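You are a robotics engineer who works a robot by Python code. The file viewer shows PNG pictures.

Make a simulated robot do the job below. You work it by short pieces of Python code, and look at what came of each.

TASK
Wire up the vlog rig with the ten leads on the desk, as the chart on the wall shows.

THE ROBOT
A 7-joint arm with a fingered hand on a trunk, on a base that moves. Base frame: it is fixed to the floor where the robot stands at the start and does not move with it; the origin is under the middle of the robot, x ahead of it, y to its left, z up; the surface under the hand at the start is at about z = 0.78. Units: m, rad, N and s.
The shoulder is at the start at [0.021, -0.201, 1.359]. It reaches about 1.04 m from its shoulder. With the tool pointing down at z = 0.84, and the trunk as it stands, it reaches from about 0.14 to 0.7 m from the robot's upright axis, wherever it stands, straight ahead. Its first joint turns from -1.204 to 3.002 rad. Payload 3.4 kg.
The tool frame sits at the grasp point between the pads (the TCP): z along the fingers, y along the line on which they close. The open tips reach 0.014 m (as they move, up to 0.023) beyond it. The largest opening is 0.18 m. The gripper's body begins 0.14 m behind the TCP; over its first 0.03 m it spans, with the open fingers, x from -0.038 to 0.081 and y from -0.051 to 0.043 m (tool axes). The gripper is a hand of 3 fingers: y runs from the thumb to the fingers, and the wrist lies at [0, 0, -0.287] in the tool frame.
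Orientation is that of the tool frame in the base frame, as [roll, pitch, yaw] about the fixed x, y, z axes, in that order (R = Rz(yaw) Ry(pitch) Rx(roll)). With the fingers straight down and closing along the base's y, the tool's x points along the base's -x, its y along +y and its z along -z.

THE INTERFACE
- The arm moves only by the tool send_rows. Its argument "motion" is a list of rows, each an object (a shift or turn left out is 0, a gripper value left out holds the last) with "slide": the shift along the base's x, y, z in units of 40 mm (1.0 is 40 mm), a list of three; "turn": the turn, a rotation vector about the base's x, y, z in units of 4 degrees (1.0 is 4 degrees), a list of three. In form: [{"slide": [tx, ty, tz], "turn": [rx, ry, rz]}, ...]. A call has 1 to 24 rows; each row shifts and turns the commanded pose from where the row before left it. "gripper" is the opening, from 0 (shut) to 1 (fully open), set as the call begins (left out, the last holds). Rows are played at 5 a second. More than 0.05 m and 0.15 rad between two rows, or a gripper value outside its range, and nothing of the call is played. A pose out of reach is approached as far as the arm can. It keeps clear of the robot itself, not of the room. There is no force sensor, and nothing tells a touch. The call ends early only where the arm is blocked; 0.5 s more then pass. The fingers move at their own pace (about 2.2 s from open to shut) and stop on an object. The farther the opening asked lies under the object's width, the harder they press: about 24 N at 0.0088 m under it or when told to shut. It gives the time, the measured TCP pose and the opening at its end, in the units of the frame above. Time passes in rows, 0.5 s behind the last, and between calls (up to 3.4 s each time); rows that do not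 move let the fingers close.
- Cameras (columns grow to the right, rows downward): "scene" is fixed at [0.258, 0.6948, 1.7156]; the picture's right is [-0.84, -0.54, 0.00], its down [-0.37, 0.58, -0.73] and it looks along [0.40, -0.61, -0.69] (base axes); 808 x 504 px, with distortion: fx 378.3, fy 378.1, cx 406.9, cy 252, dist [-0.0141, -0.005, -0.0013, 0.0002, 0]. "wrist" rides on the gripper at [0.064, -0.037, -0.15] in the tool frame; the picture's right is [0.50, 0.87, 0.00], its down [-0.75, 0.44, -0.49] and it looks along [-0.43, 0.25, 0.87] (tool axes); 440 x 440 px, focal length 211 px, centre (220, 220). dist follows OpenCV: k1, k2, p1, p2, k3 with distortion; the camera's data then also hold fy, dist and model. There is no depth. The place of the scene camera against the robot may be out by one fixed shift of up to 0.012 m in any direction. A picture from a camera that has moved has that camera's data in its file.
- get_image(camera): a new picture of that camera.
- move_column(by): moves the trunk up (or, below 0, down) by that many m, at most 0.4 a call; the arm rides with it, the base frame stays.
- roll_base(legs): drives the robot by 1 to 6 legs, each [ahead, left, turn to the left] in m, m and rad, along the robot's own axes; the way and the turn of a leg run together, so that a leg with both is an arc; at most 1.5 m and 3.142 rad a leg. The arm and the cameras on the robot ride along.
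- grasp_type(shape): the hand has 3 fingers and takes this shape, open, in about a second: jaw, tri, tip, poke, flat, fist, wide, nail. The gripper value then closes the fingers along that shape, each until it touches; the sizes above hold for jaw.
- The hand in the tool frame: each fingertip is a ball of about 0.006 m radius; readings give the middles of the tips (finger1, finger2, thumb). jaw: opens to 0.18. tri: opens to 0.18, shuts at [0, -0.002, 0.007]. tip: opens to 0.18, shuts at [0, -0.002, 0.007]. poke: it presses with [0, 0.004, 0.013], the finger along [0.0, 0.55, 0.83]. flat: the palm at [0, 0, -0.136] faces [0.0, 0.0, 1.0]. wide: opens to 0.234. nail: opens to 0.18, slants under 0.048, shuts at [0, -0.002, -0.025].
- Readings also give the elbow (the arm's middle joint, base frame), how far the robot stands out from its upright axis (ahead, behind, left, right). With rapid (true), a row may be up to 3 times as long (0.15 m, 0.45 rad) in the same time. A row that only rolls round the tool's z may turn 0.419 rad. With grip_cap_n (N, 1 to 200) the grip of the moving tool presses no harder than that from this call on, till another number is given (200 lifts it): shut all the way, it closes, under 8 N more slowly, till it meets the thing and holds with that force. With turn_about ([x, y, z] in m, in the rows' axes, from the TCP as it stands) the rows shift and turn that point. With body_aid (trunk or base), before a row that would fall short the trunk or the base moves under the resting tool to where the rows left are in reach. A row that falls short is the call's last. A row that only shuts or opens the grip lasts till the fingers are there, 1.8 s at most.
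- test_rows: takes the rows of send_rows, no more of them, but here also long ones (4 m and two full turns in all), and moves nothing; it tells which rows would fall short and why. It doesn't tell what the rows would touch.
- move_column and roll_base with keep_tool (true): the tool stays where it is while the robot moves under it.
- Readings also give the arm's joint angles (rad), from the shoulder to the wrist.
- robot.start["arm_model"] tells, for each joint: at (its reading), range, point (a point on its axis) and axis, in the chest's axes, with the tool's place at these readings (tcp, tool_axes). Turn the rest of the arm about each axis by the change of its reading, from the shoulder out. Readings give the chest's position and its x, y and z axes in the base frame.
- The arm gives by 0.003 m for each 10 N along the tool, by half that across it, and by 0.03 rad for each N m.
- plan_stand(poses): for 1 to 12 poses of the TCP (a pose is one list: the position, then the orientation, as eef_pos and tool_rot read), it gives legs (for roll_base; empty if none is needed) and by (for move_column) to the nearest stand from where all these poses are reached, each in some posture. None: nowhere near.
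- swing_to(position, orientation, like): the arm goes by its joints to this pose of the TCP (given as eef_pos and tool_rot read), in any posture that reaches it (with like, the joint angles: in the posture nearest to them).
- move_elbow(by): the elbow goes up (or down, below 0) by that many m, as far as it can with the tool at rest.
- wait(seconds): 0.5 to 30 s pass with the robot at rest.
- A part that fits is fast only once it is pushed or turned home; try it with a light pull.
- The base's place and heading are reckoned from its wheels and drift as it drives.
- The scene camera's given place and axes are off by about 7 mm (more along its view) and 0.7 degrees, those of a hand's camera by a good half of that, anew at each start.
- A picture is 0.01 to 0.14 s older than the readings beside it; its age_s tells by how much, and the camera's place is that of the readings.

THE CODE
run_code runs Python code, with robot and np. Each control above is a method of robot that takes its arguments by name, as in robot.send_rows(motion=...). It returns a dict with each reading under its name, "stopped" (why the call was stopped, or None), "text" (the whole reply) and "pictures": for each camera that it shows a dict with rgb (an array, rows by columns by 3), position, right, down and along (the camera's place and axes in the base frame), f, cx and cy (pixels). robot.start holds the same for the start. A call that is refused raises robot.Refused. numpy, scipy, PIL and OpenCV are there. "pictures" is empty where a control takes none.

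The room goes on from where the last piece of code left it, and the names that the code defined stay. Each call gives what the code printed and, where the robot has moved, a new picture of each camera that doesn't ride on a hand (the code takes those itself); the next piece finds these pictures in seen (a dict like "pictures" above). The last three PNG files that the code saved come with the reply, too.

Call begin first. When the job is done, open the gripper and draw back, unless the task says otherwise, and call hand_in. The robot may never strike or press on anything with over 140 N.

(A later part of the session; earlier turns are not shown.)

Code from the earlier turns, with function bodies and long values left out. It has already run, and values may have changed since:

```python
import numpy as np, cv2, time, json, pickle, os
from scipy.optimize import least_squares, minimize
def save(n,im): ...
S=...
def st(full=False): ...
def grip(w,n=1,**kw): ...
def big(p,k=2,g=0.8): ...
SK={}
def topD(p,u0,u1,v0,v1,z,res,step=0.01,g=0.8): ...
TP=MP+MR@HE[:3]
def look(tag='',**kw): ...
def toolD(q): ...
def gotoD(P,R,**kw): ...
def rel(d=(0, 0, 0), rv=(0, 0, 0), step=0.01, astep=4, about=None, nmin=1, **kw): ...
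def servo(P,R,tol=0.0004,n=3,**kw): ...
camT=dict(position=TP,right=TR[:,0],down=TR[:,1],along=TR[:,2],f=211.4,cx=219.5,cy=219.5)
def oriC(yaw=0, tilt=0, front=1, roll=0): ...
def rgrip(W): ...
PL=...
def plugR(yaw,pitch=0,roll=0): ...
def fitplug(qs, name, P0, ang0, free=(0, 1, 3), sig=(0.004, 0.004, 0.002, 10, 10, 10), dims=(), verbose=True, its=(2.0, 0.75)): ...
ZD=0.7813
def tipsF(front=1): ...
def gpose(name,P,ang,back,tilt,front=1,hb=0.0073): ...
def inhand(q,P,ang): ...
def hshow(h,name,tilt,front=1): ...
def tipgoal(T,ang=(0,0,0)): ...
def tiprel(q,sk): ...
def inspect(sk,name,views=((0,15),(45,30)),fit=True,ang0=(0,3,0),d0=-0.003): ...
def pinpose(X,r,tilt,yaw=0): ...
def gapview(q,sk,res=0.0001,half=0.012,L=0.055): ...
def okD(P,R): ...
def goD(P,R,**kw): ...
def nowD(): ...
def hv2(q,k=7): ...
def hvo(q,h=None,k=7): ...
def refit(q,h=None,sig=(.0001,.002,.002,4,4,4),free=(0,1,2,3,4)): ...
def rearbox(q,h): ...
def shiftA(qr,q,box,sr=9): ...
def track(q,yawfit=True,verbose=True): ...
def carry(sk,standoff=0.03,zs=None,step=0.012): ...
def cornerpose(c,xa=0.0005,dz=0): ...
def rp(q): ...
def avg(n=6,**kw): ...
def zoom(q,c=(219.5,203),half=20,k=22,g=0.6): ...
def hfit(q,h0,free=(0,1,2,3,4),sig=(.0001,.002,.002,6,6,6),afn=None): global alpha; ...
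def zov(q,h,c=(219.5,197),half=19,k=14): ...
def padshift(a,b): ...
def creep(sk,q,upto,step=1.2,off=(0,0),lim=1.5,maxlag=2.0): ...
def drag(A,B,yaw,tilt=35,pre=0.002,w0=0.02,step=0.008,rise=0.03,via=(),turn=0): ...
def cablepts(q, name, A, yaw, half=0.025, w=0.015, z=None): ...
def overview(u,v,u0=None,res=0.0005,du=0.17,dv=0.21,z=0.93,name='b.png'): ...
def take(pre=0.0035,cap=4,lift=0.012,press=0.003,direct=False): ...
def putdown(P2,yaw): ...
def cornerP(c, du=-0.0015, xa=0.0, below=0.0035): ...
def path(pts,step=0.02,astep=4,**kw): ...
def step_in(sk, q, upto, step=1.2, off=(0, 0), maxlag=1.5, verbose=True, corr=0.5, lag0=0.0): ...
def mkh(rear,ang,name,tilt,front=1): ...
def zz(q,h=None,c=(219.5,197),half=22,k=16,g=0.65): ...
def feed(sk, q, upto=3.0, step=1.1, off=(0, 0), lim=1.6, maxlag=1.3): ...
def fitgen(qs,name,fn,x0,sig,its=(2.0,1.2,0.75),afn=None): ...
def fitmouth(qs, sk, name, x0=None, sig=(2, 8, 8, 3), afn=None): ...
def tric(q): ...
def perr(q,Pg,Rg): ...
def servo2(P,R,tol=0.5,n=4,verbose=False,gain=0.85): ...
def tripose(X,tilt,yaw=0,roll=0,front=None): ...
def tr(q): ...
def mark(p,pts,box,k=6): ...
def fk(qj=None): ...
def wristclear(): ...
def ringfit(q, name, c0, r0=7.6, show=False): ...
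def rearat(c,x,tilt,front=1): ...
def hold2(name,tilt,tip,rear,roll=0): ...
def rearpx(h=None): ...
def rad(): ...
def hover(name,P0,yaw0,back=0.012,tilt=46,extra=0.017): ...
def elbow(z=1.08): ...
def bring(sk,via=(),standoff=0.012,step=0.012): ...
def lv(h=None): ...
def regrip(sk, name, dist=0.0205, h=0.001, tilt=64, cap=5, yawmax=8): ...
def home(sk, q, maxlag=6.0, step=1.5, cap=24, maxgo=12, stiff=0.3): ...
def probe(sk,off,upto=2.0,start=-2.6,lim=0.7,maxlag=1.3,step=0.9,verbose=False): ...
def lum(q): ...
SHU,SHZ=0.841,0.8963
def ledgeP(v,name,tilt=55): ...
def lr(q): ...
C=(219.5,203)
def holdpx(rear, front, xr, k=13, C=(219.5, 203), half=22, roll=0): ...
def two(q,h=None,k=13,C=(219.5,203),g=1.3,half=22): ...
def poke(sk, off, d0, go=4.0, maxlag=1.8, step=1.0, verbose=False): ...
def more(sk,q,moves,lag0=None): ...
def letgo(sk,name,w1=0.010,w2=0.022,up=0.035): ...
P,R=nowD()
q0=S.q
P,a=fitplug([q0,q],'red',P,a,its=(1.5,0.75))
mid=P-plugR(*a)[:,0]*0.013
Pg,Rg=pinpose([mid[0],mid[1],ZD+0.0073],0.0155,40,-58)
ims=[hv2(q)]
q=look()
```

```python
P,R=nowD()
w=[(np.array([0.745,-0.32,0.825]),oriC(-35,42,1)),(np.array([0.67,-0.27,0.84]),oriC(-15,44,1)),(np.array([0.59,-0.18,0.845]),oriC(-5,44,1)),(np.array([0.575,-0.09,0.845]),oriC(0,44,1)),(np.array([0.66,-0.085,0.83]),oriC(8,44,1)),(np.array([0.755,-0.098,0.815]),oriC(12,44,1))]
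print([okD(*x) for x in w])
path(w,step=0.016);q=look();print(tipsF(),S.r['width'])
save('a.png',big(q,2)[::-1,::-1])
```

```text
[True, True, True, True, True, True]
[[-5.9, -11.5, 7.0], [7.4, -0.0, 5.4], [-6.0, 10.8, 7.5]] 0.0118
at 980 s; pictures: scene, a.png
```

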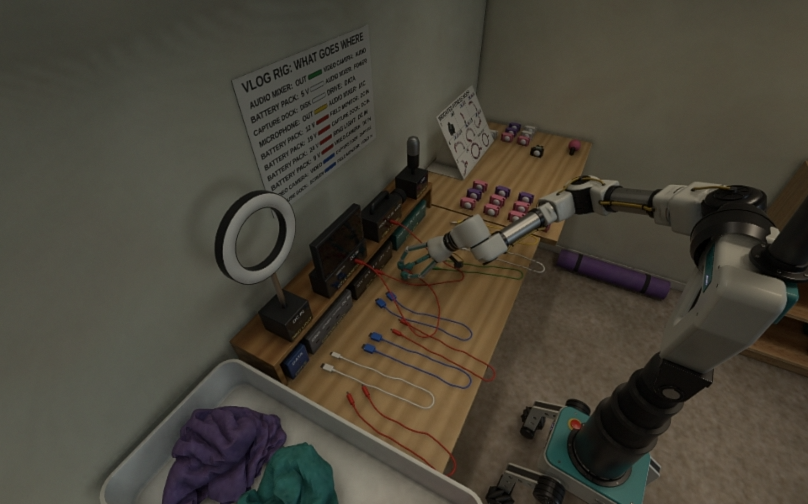

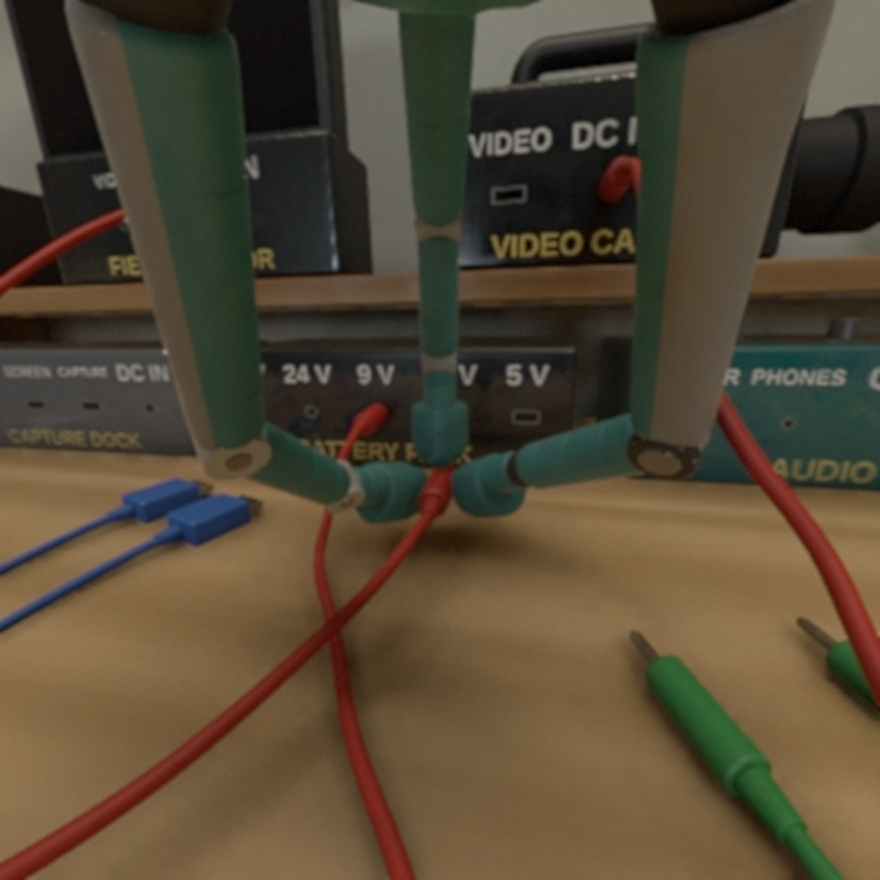

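```python
src='''
def take(cap=2,pre=0.0035,lift=0.014,press=0.0):
    name,tilt,back=S.name,S.tilt,S.back;m=PL[name];P,a=S.plug
    Pg,Rg=gpose(name,P,a,back,tilt);wg=2*rgrip(m['W'])-0.012;S.Pg=Pg
    def r_(t,q): print(' '+t,((toolD(q)[0]-Pg)*1000).round(1),S.r['width'],tipsF())
    q=servo(Pg+[0,0,0.007],Rg,tol=0.0006,n=2);grip(wg+0.005,n=2,grip_cap_n=cap)
    q=servo(Pg+[0,0,0.002],Rg,tol=0.0005,n=2);rel([0,0,-pre]);qa=look()
    grip(max(wg-0.009,0),n=7,grip_cap_n=cap);qc=look();r_('shut',qc)
    if press: rel([0,0,-press]);qc=look();r_('pressed',qc)
    rel([0,0,lift+press],step=0.005);qd=look();r_('lifted',qd)
    Pb,ab=fitplug([qc],name,P,a,sig=(.0004,.002,.002,3,3,3),its=(1.0,0.75),verbose=False);hb=inhand(qc,Pb,ab);print(' on desk',hshow(hb,name,tilt),((Pb-P)*1000).round(1))
    S.h=hb;S.tq=[qa,qc,qd];S.ref=(qc,hb);print(' shift',shiftA(qc,qd,rearbox(qc,hb),7).round(2))
    save('b.png',np.hstack([hv2(qa),hv2(qc),hvo(qc,hb),hv2(qd)]));return qd
'''
open('lib11.py','a').write(src);exec(src)
Pg,Rg=pinpose([0.765,-0.103,ZD+0.0073],0.0125,44,12);goD(Pg+[0,0,0.003],Rg,step=0.008);grip(0.03,n=2);rel([0,0,0.025]);q=look()
P,a=fitplug([q],'red',np.array([0.778,-0.105,ZD+0.0055]),(-15,0,0),its=(3,1.5,0.75))
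q1,q2=hover('red',P[:2],a[0],back=0.009,tilt=52)
qd=take()
```

```text
fit red [ 778.08 -103.82  786.8   -11.52    0.      0.  ]  rms 0.156
fit red [ 777.55 -103.91  786.8   -11.8     0.      0.  ]  rms 0.149
 shut [ 0.3  0.5 -1. ] 0.012 [[-4.9, -10.9, 7.3], [7.8, -0.8, 5.6], [-6.1, 9.9, 7.4]]
 lifted [-0.   1.  12.7] 0.012 [[-4.9, -10.9, 7.3], [7.8, -0.8, 5.6], [-6.1, 9.9, 7.4]]
 on desk tip [ 28.07  -1.39 -10.18] rear [ -6.87   0.75 -10.36] ang [-3.5   0.29 -0.27] [ 0.7 -0.4  0. ]
 shift [-0.33  0.33  0.85]
at 995 s; pictures: scene, a.png, b.png
```

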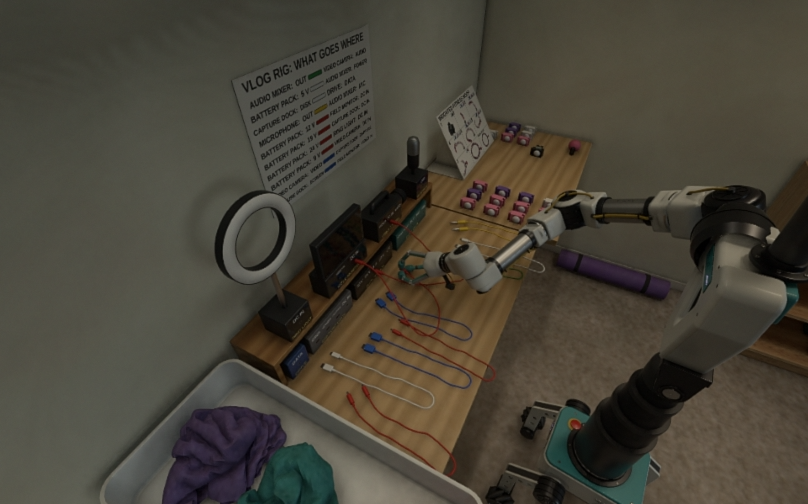

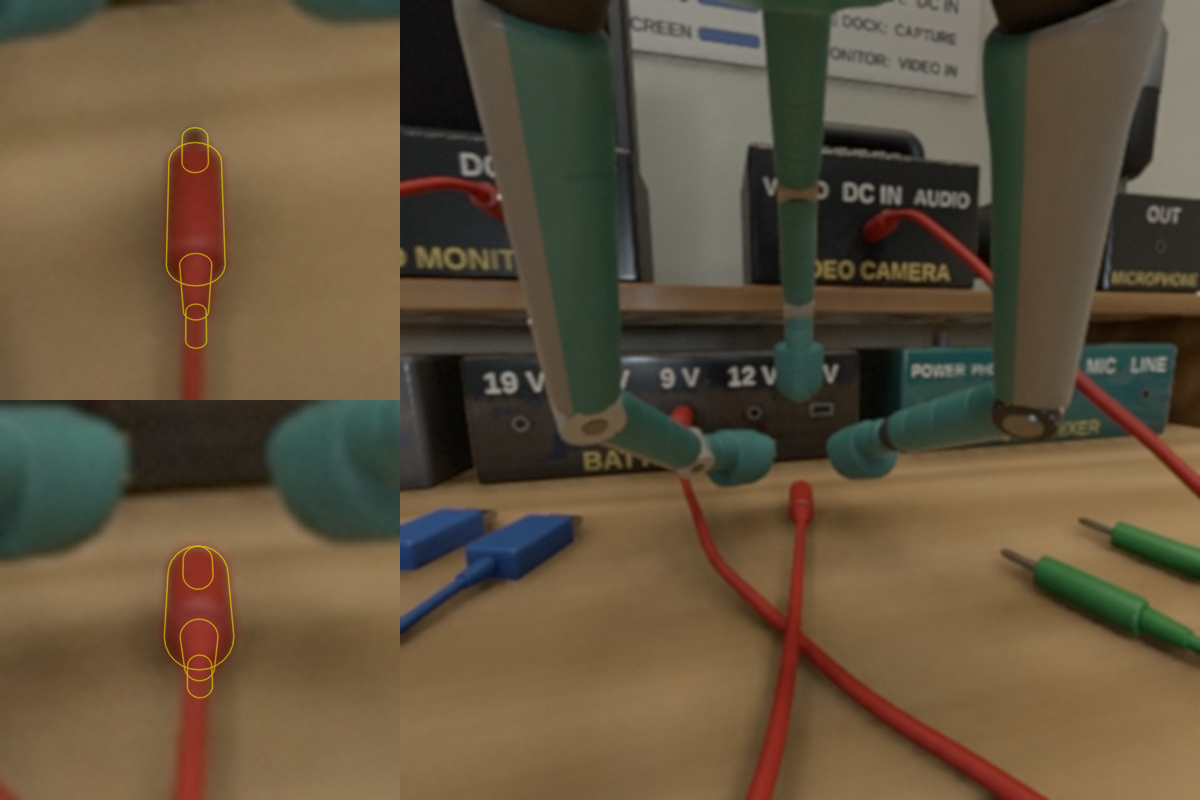

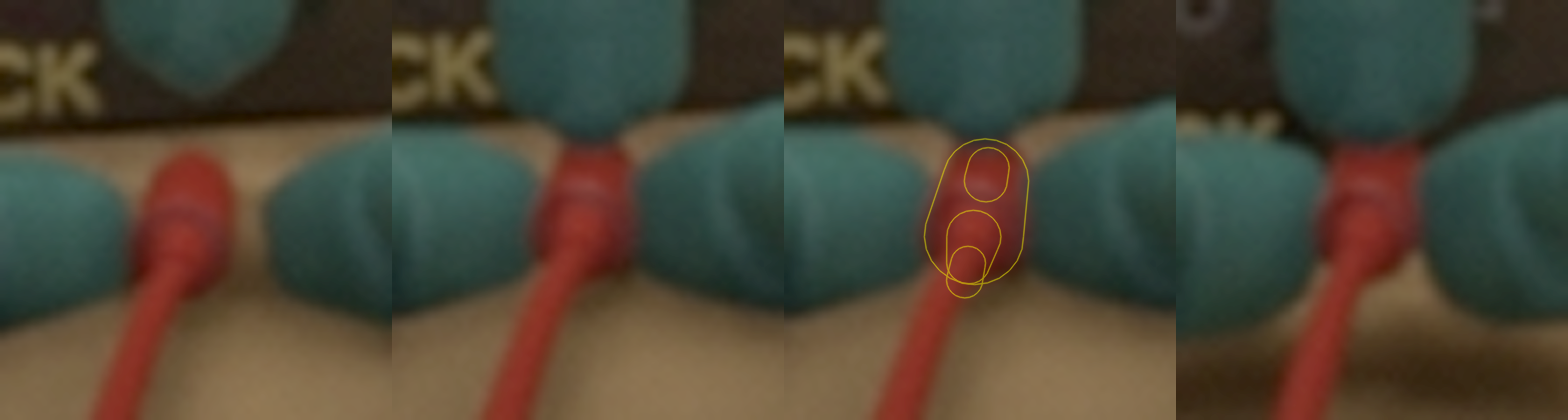

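```python
src='''
def ledge(v,tilt=55,deep=0.0018,cap=5,via=None,rise=0.028):
    name=S.name;m=PL[name];Pl,Rl,r=ledgeP(v,name,tilt);Pl=Pl-[0.0005,0,0];S.tilt=tilt;S.Pl=(Pl,Rl);assert okD(Pl,Rl)
    def lr(q): print('  L',perr(q,Pl,Rl)[0],tipsF(),S.r['width'],q['n'])
    P,R=nowD();us=SHU-0.018-(m['L']+m['tl']-0.007)
    w=list(via) if via is not None else [(np.array([min(P[0],us),P[1]*0.7+v*0.3,P[2]+0.035]),R)]
    path(w+[(np.array([us,v,Pl[2]+0.016]),Rl),(Pl+[-0.002,0,0.013],Rl)],step=0.016)
    q=servo2(Pl+[0,0,0.009],Rl,tol=0.6,n=2);lr(q);ims=[hv2(q)]
    if abs(tipsF()[0][1]-tipsF()[2][1])<m['W']*1000+4: print('LOST');save('a.png',np.hstack(ims));return None
    z=perr(q,Pl,Rl)[0][2]/1000;rel([0,0,-z-deep],step=0.003);q=look();lr(q);ims.append(hv2(q))
    grip(2*rgrip(m['W'])-0.012+0.001,n=3,grip_cap_n=3);q=look();lr(q);ims.append(hv2(q))
    grip(0.0,n=5,grip_cap_n=cap);q=look();lr(q);ims.append(hv2(q))
    rel([0,0,0.008],step=0.004);rel([-0.004,0,rise-0.008],(0,tilt-62,0),step=0.008,astep=3);S.tilt=62
    qv=avg(6);print('  ',tipsF(),S.r['width']);S.qw=qv
    save('a.png',np.hstack(ims));save('b.png',two(qv,k=14));return qv
'''
open('lib11.py','a').write(src);exec(src)
qv=ledge(-0.052)
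```

```text
L [0.67 0.59 8.76] [[-4.9, -10.9, 7.3], [7.8, -0.8, 5.6], [-6.1, 9.9, 7.4]] 0.012 22
  L [ 0.12 -0.92  2.46] [[-4.4, -11.6, 6.6], [8.5, 0.3, 5.4], [-5.7, 10.1, 7.1]] 0.0127 21
  L [ 0.33 -0.51  0.12] [[-5.2, -13.3, 6.8], [10.4, -0.6, 5.4], [-6.5, 10.3, 6.3]] 0.0153 20
  L [ 0.56 -0.94 -0.52] [[-4.5, -12.0, 7.0], [11.3, -0.4, 5.8], [-4.6, 9.0, 7.4]] 0.0121 19
   [[-4.5, -12.0, 7.0], [11.4, -0.3, 6.1], [-5.3, 8.8, 6.5]] 0.0119
at 1005 s; pictures: scene, a.png, b.png
```

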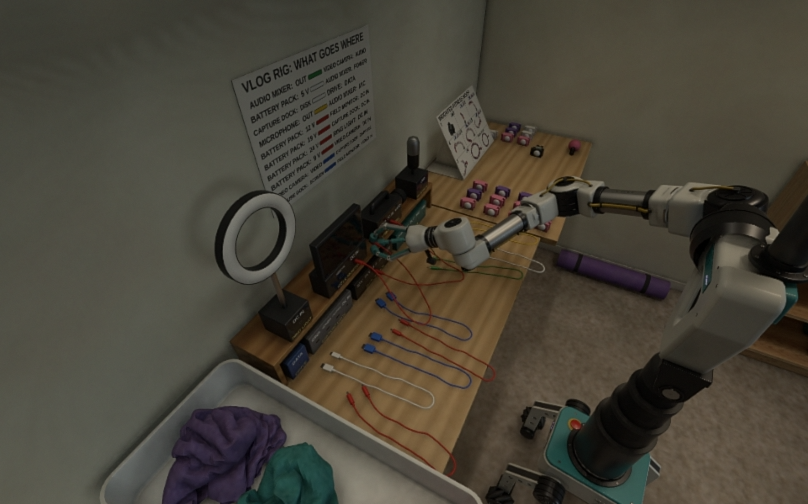

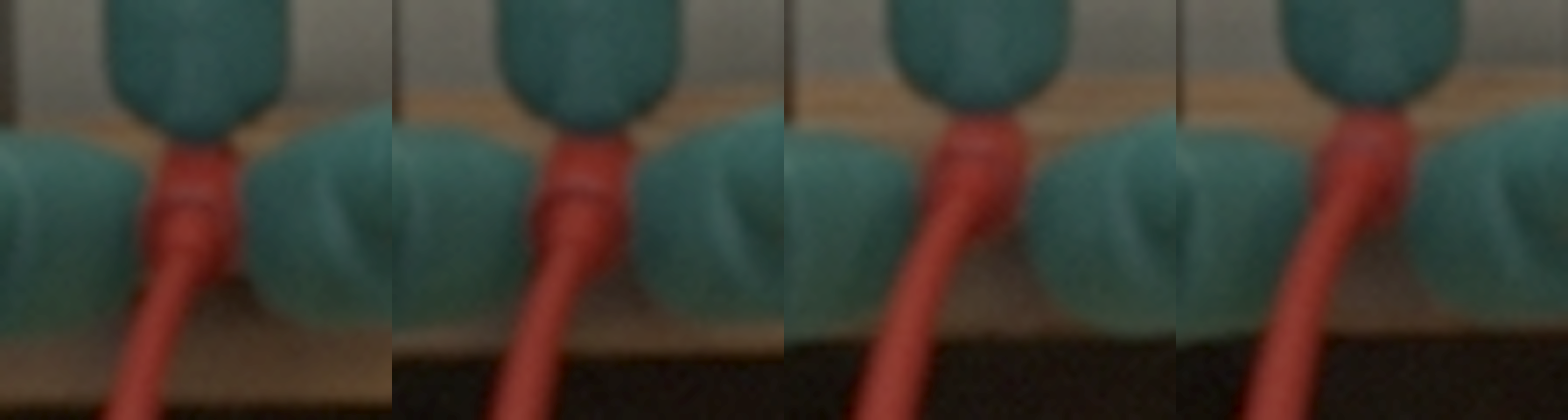

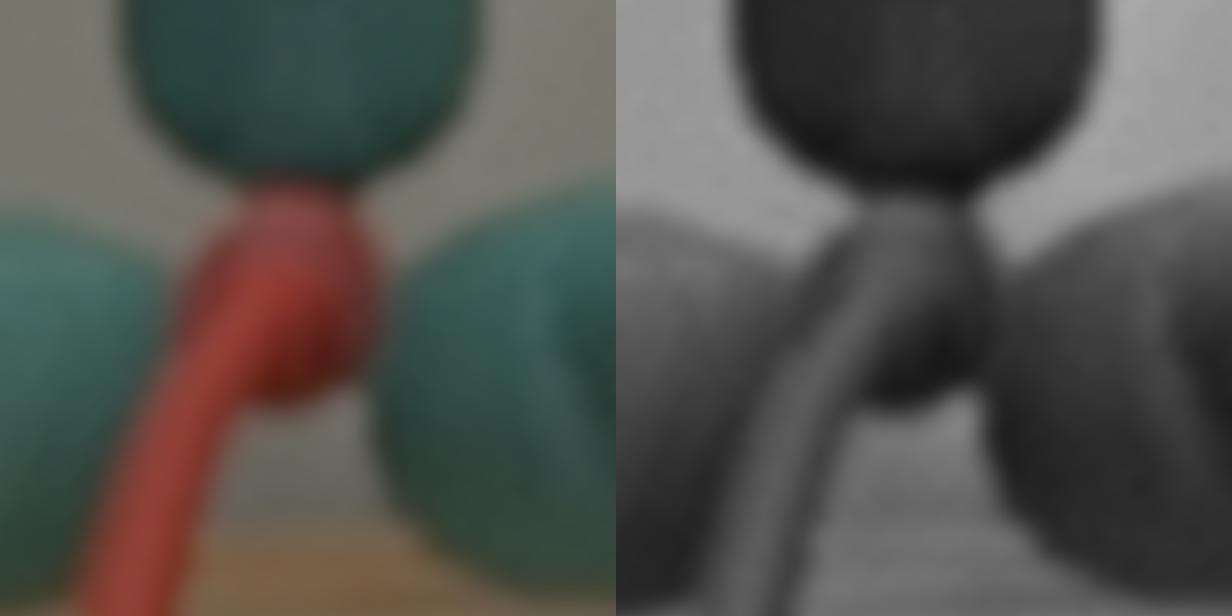

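```python
src='''
from scipy.ndimage import map_coordinates as mc
def linl(q): return ((q['rgb'].astype(np.float32)/255)**2.2)@np.array([0.299,0.587,0.114],np.float32)
def edges(q,c,r0,r1,wallfrac=0.62):
    Y=linl(q);I=q['rgb'].astype(np.float32);sat=(I.max(2)-I.min(2))/(I.max(2)+1);pts=[];rr=np.arange(r0,r1,0.1)
    u,v=int(c[0]),int(c[1]);wall=np.percentile(Y[v-22:v+22,u-22:u+22],92)
    for a in np.arange(0,360,4):
        d=np.array([np.cos(np.radians(a)),np.sin(np.radians(a))]);xy=(c+rr[:,None]*d).T[::-1];y=mc(Y,xy,order=3)
        g=np.gradient(y);k=int(np.argmax(g))
        if k<14 or k>len(rr)-18: continue
        lo=y[max(k-18,0):k-10].mean();hi=y[k+10:k+22].max()
        if hi<wall*wallfrac or lo>0.45*hi: continue
        j=k-12+np.where(y[k-12:k+14]<(hi+lo)/2)[0].max();pts.append(c+(rr[j]+0.05)*d)
    return np.array(pts)
def wallfit(q,rear,front,xr,skip=(),sig=(1.0,1.5),k=14,show=True,C=(219.5,203),shrink=0.0):
    # rear, front: first guesses in the upright zoom picture (k=14)
    name=S.name;m=PL[name];half=22;n=2*half*k;f=lambda p:np.array([C[0]-half+(n-1-p[0])/k,C[1]-half+(n-1-p[1])/k]);fi=lambda u:np.array([n-1-(u[0]-C[0]+half)*k,n-1-(u[1]-C[1]+half)*k])
    x0=np.r_[f(rear),f(front)];L=m['L']*1000;o=oriC(0,S.tilt,1)@TP*1000
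    dist=lambda uv,x:np.linalg.norm(rearat(uv,x,S.tilt)-o)
    R1=m['W']*500/dist(x0[:2],xr)*camT['f']-shrink;R2=m['W']*500/dist(x0[2:],xr+L)*camT['f']-shrink
    c=(x0[:2]+x0[2:])/2;pts=edges(q,c,R2-3.5,R1+7)
    an=np.degrees(np.arctan2(pts[:,1]-c[1],-(pts[:,0]-c[0])))%360
    for a0,a1 in skip: kk=~((an>a0)&(an<a1));pts=pts[kk];an=an[kk]
    def sd(x):
        t=np.linspace(0,1,21)[:,None];cc=x[:2]*(1-t)+x[2:]*t;r=R1*(1-t[:,0])+R2*t[:,0]
        return (np.linalg.norm(pts[:,None]-cc[None],axis=2)-r).min(1)
    x=x0
    for s in (0.5,0.15):
        r=least_squares(lambda x:np.r_[sd(x)/s,(x-x0)[:2]/sig[0],(x-x0)[2:]/sig[1]],x,loss='cauchy');x=r.x
    e=sd(x);print('  wallfit rear',fi(x[:2]).round(),'front',fi(x[2:]).round(),'n',len(e),'in',int((np.abs(e)<0.25).sum()),'sd',np.sqrt(np.diag(np.linalg.inv(r.jac.T@r.jac))).round(2))
    holdpx(fi(x[:2]),fi(x[2:]),xr,k=k,C=C)
    Y=linl(q);p=dict(q);p['rgb']=np.repeat((Y/np.percentile(Y[180:226,197:243],97)*255).clip(0,255)[...,None],3,2);im=np.ascontiguousarray(zz(p,S.h,c=C,k=k,g=1))
    for u,ee in zip(pts,e): cv2.circle(im,tuple(fi(u).round().astype(int).tolist()),2,(0,255,0) if abs(ee)<0.25 else (255,0,0),-1)
    save('b.png',np.hstack([zz(q,S.h,c=C,k=k),im]))
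'''
open('lib11.py','a').write(src);exec(src)
wallfit(qv,(280,310),(295,265),-6.0)
```

```text
wallfit rear [270. 321.] front [299. 266.] n 26 in 22 sd [0.25 0.12 0.13 0.25]
   tip [28.82 -0.24 -2.19] rear [-6.    2.03 -4.89] ang [-3.71  4.44 -0.  ]
at 1005 s; pictures: b.png
```

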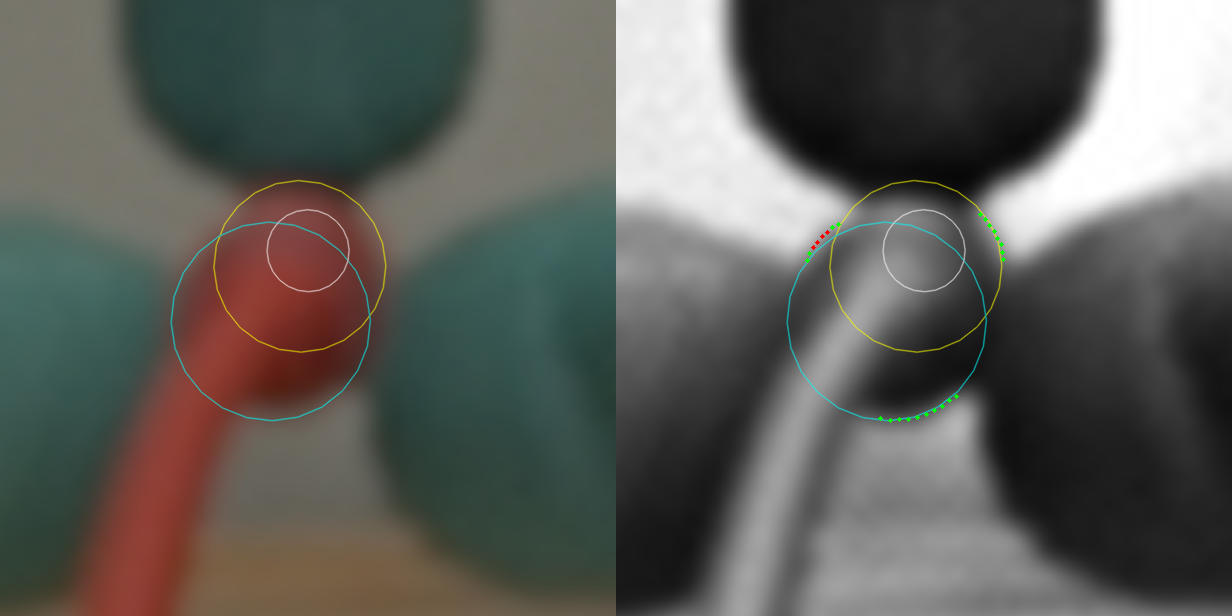

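```python
sk='bat.12';qref=qv
P,R=nowD();Pg,Rg=tipgoal(SK[sk]+[-0.02,0,0])
qv=bring(sk,via=[(P+[-0.04,0,0],R),(Pg+[-0.008,0.005,0.04],Rg)],standoff=0.012,step=0.016)
print(shiftA(qref,qv,rearbox(qref,S.h),6),wristclear());S.lag=0
q,d=poke(sk,(0,0),-3.5,go=7.5,maxlag=1.5)
save('a.png',np.vstack([two(qv,S.h,g=0.9,k=10),two(q,S.h,g=0.9,k=10)]))
```

```text
at [array([-10.95,   0.82,   1.89]), array([-0.18, -0.  , -0.08])] [[-3.6, -11.3, 7.5], [11.4, -0.3, 6.1], [-4.7, 8.7, 7.1]] 0.0118
[-1.2948  0.3657  0.821 ] (86, 0.84)
 poke (0, 0) -> [ 1.75 -0.2   0.19] lag 1.54 -3.7/1.0(0.0,0.1) -2.3/0.6(0.0,0.1) -1.4/0.7(-0.0,0.1) -0.5/0.8(-1.1,-0.3) 0.1/1.1(-1.4,-0.8) 0.9/1.3(-2.0,-0.6) 1.7/1.5(-2.2,-0.7)
at 1013 s; pictures: scene, a.png
```

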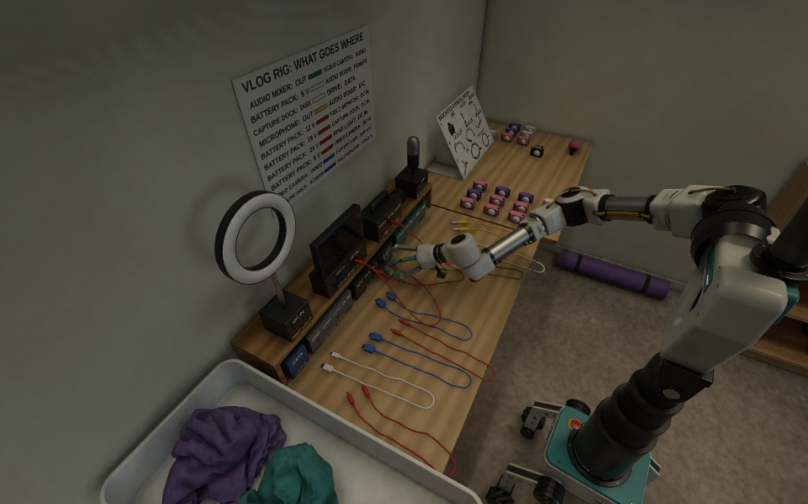

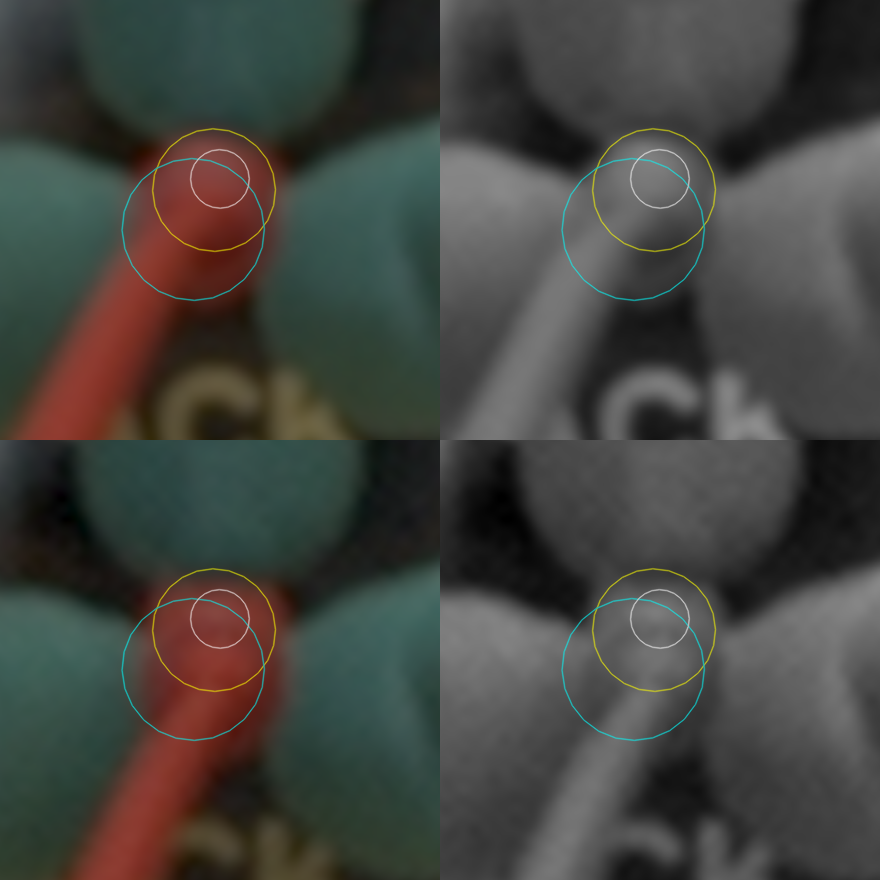

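```python
ims=[]
q=more(sk,q,[(-0.5,0.6,1.5),(0,0.3,1.2)]);ims.append(zz(q,S.h,c=C,k=9))
grip(0.0,n=3,grip_cap_n=12);q=look();tr(q);ims.append(zz(q,S.h,c=C,k=9))
q=more(sk,q,[(1.2,0,0),(1.2,0,0)]);ims.append(zz(q,S.h,c=C,k=9));print(tiprel(q,sk))
save('a.png',np.hstack(ims))
```

```text
push [-20.93  -1.21   1.23] lag 0.66 adv 0.38 [[-5.2, -11.4, 5.5], [10.8, -0.0, 6.4], [-6.0, 9.8, 6.9]] 13
   push [-20.86  -0.84   2.51] lag 0.60 adv 0.06 [[-4.6, -10.6, 5.9], [10.8, -0.0, 6.4], [-5.2, 8.3, 6.8]] 13
  c [-20.4  -0.8   3.6] [ 3.5 -4.3  0.2] [[-4.6, -10.6, 5.9], [9.3, -0.2, 5.6], [-4.5, 7.7, 5.0]] 0.0128 13
   push [-20.36  -0.78   3.55] lag 1.76 adv 0.03 [[-4.6, -10.6, 5.9], [9.3, -0.2, 5.6], [-4.5, 7.7, 5.0]] 14
   push [-19.95  -0.74   3.95] lag 2.55 adv 0.41 [[-4.6, -10.6, 5.9], [9.3, -0.2, 5.6], [-4.5, 7.7, 5.0]] 14
(array([3.1007, 0.4577, 3.0593]), array([-0.1589,  0.0689, -0.0435]))
at 1016 s; pictures: scene, a.png
```

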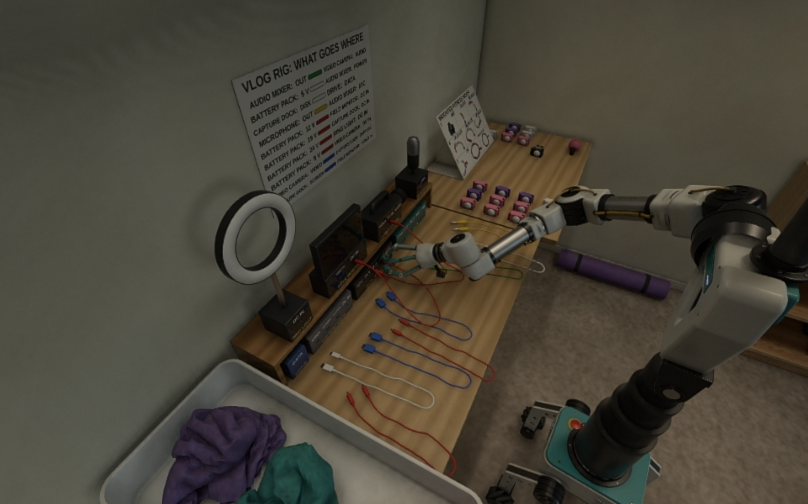

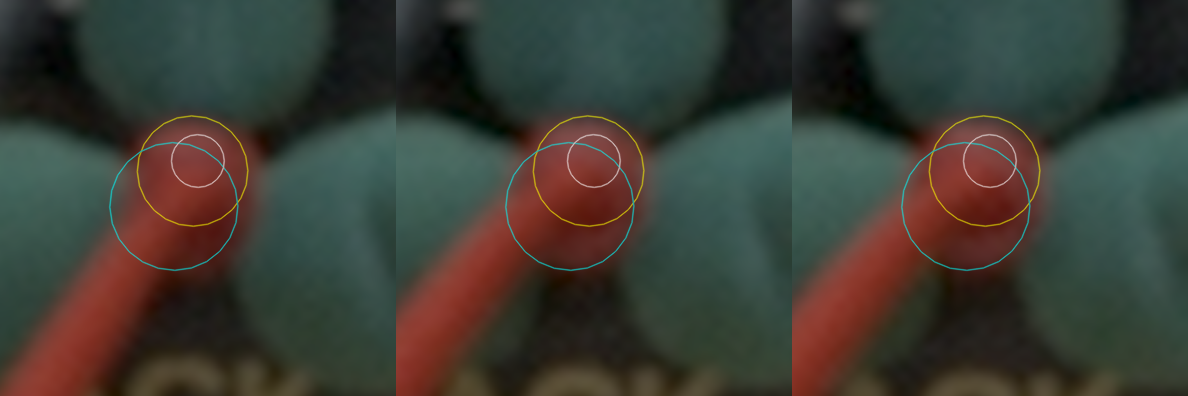

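```python
q=more(sk,q,[(-1.8,0.4,-2.2),(0,0.2,-1.6)]);ims=[zz(q,S.h,c=C,k=9)]
l0=S.lag;q=home(sk,q,maxlag=4.6);S.lag+=l0;ims.append(zz(q,S.h,c=C,k=9));print(tiprel(q,sk))
save('a.png',np.hstack(ims))
```

```text
push [-20.34  -0.55   2.88] lag 1.14 adv -0.39 [[-4.6, -10.6, 5.9], [9.3, -0.2, 5.6], [-4.5, 7.7, 5.0]] 13
   push [-20.13  -0.5    2.29] lag 0.93 adv 0.21 [[-4.6, -10.6, 5.9], [9.8, -0.2, 5.4], [-4.5, 7.7, 5.0]] 13
  c [-19.6  -0.7   3. ] [ 3.5 -3.9  0.2] [[-3.1, -10.9, 5.6], [9.8, -0.2, 5.4], [-3.9, 7.2, 5.3]] 0.014 13
   push [-19.45  -0.67   3.05] lag 1.38 adv 0.12 [[-3.1, -10.9, 5.6], [8.1, -0.6, 4.4], [-3.9, 7.2, 5.3]] 13
   push [-19.33  -0.49   3.08] lag 2.77 adv 0.11 [[-3.5, -11.7, 6.5], [7.9, -0.1, 4.8], [-3.9, 7.2, 5.3]] 14
   push [-18.54  -0.65   3.18] lag 3.47 adv 0.80 [[-3.5, -11.7, 6.5], [7.9, -0.1, 4.8], [-3.9, 7.2, 5.3]] 14
   push [-17.68  -0.57   3.13] lag 4.11 adv 0.86 [[-4.3, -11.1, 6.0], [7.9, -0.1, 4.8], [-3.9, 7.2, 5.3]] 14
   push [-14.51  -0.91   3.03] lag 2.45 adv 3.17 [[-4.3, -11.1, 6.0], [7.9, -0.1, 4.8], [-3.9, 7.2, 5.3]] 13
   push [-13.86  -0.95   3.19] lag 3.30 adv 0.65 [[-4.3, -11.1, 6.0], [7.9, -0.1, 4.8], [-3.9, 7.2, 5.3]] 13
   push [-13.1   -0.87   3.26] lag 4.04 adv 0.76 [[-4.3, -11.1, 6.0], [8.3, 0.4, 4.5], [-3.9, 7.2, 5.3]] 13
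   push [-12.72  -0.82   3.33] lag 5.15 adv 0.39 [[-4.3, -11.1, 6.0], [6.7, -0.5, 5.0], [-4.6, 8.0, 4.4]] 13
(array([10.3401,  0.348 ,  2.5671]), array([-0.2183,  0.3848, -0.0622]))
at 1022 s; pictures: scene, a.png
```

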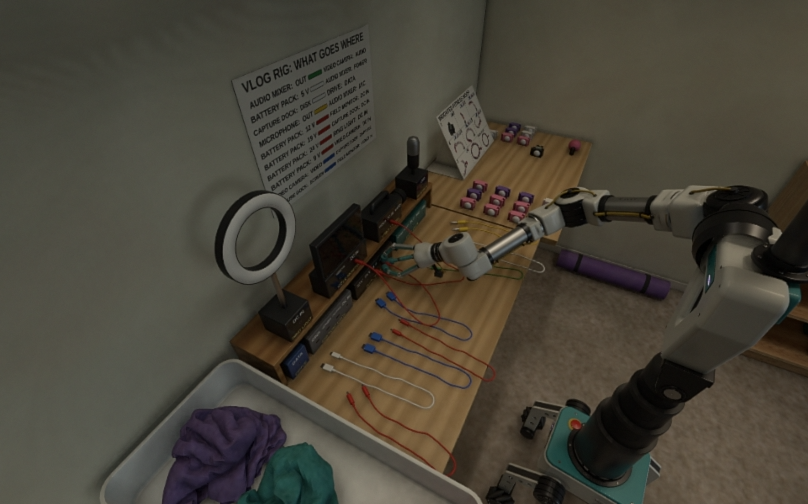

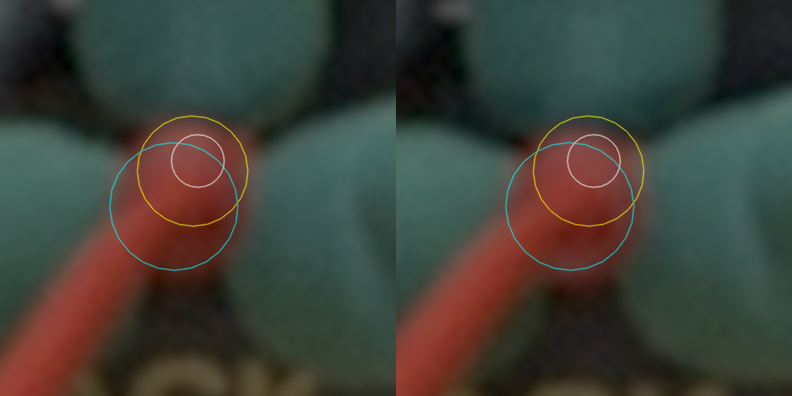

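```python
S.lag+=0.7;letgo(sk,'red',w1=0.0055)
out=inspect(sk,'red',views=((0,15),),fit=False);q=S.q
save('a.png',np.hstack([big(q,2)[::-1,::-1],cv2.resize(gapview(q,sk),None,fx=1.6,fy=1.6)]))
P,R=nowD();gotoD([0.64,-0.10,0.95],R);elbow()
r=overview(0.68,-0.27)
```

```text
at 1035 s; pictures: scene, a.png, b.png
```

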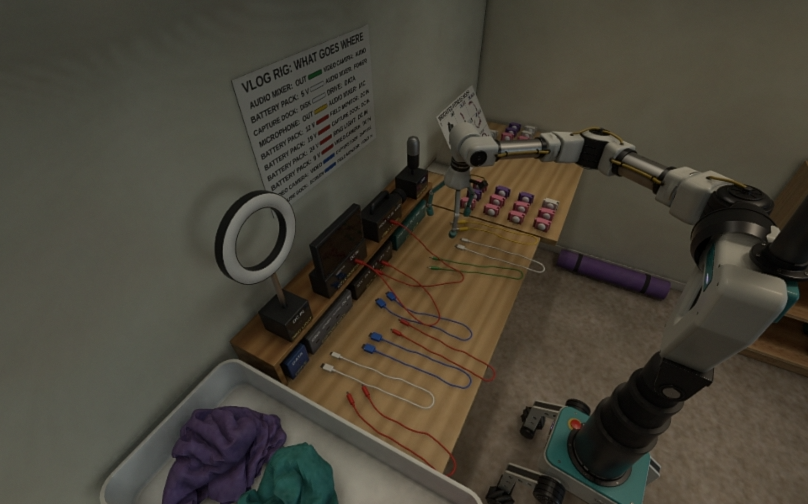

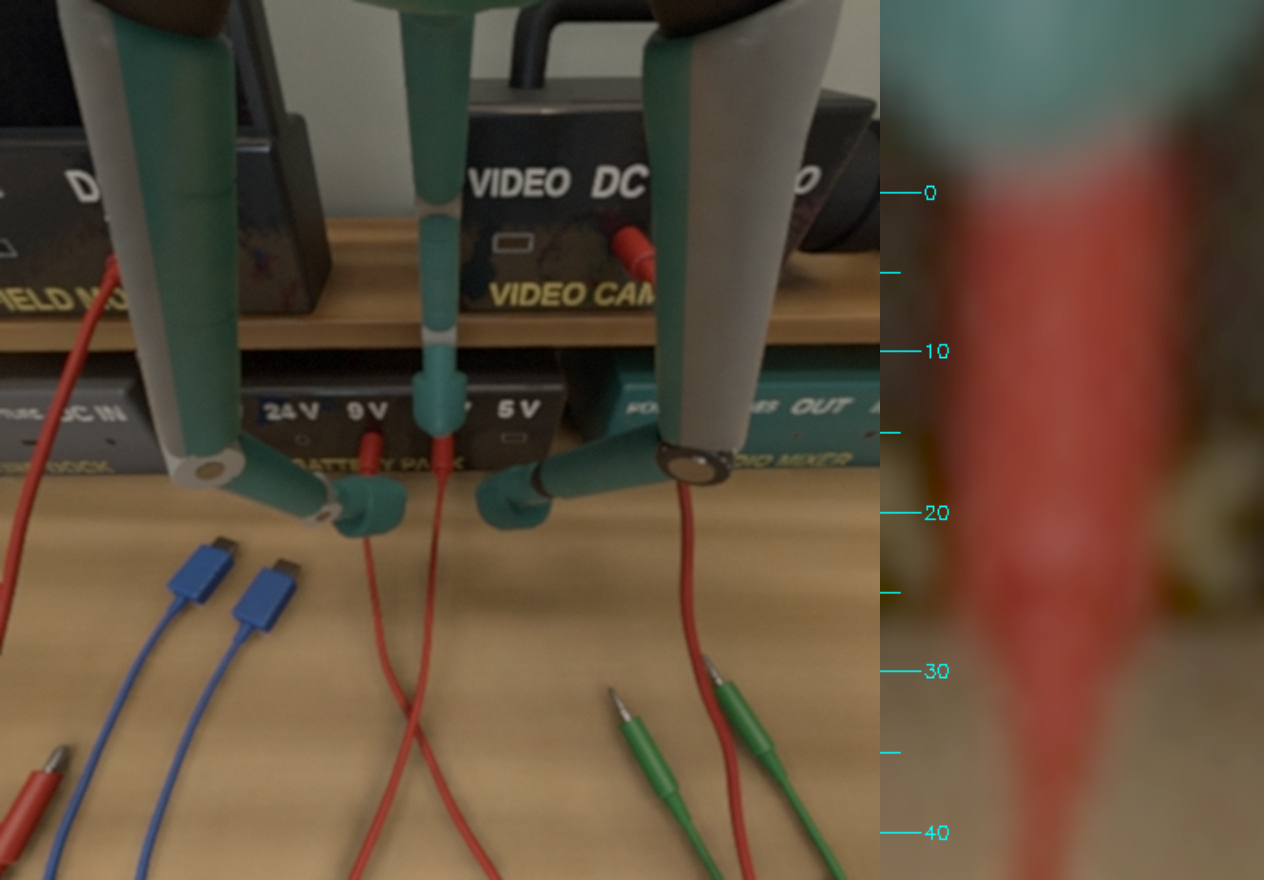

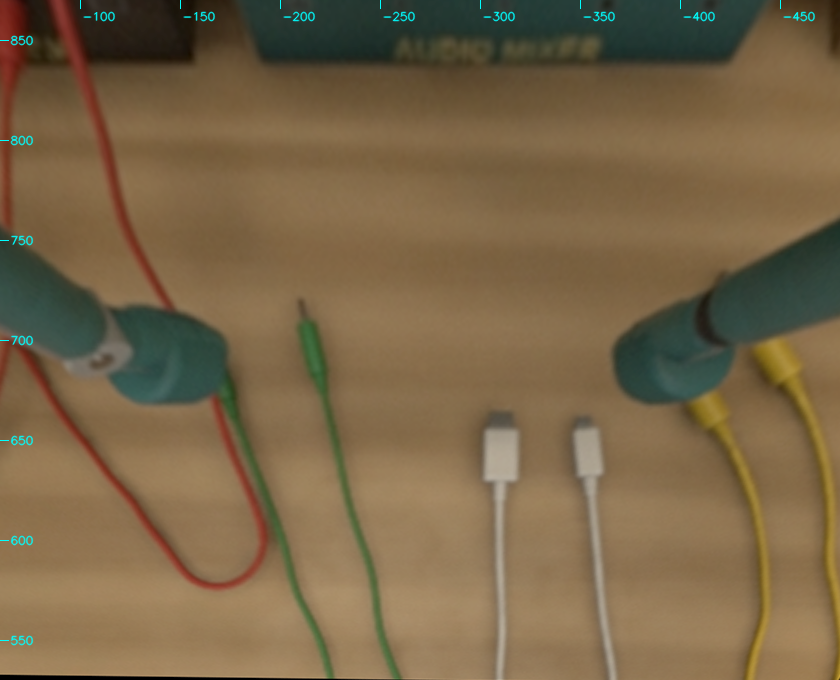

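```python
qo=S.q
q1,q2=hover('usbC',(0.6555,-0.3525),3,back=0.009,tilt=50)
P,a=S.plug
fitplug([qo,q1,q2],'usbC',P,a,dims=('W','L','H'),its=(1.0,0.75))
fitplug([qo,q1,q2],'usbA',np.array([0.654,-0.311,ZD+0.004]),(0,0,0),dims=('W','L','H'),its=(2,1.0,0.75))
save('b.png',np.hstack([topD(q1,0.61,0.68,-0.375,-0.29,ZD+0.005,0.000125,0.01),]))
```

```text
fit usbC [ 658.3  -351.61  784.8     5.67    0.      0.  ]  rms 0.148
fit usbC [ 658.55 -351.83  784.8     5.58    0.      0.  ] {'W': np.float64(12.36), 'L': np.float64(26.41), 'H': np.float64(1.75)} rms 0.131
fit usbA [ 656.03 -309.11  785.3     0.05    0.      0.  ] {'W': np.float64(15.83), 'L': np.float64(24.8), 'H': np.float64(4.7)} rms 0.220
at 1040 s; pictures: scene, a.png, b.png
```

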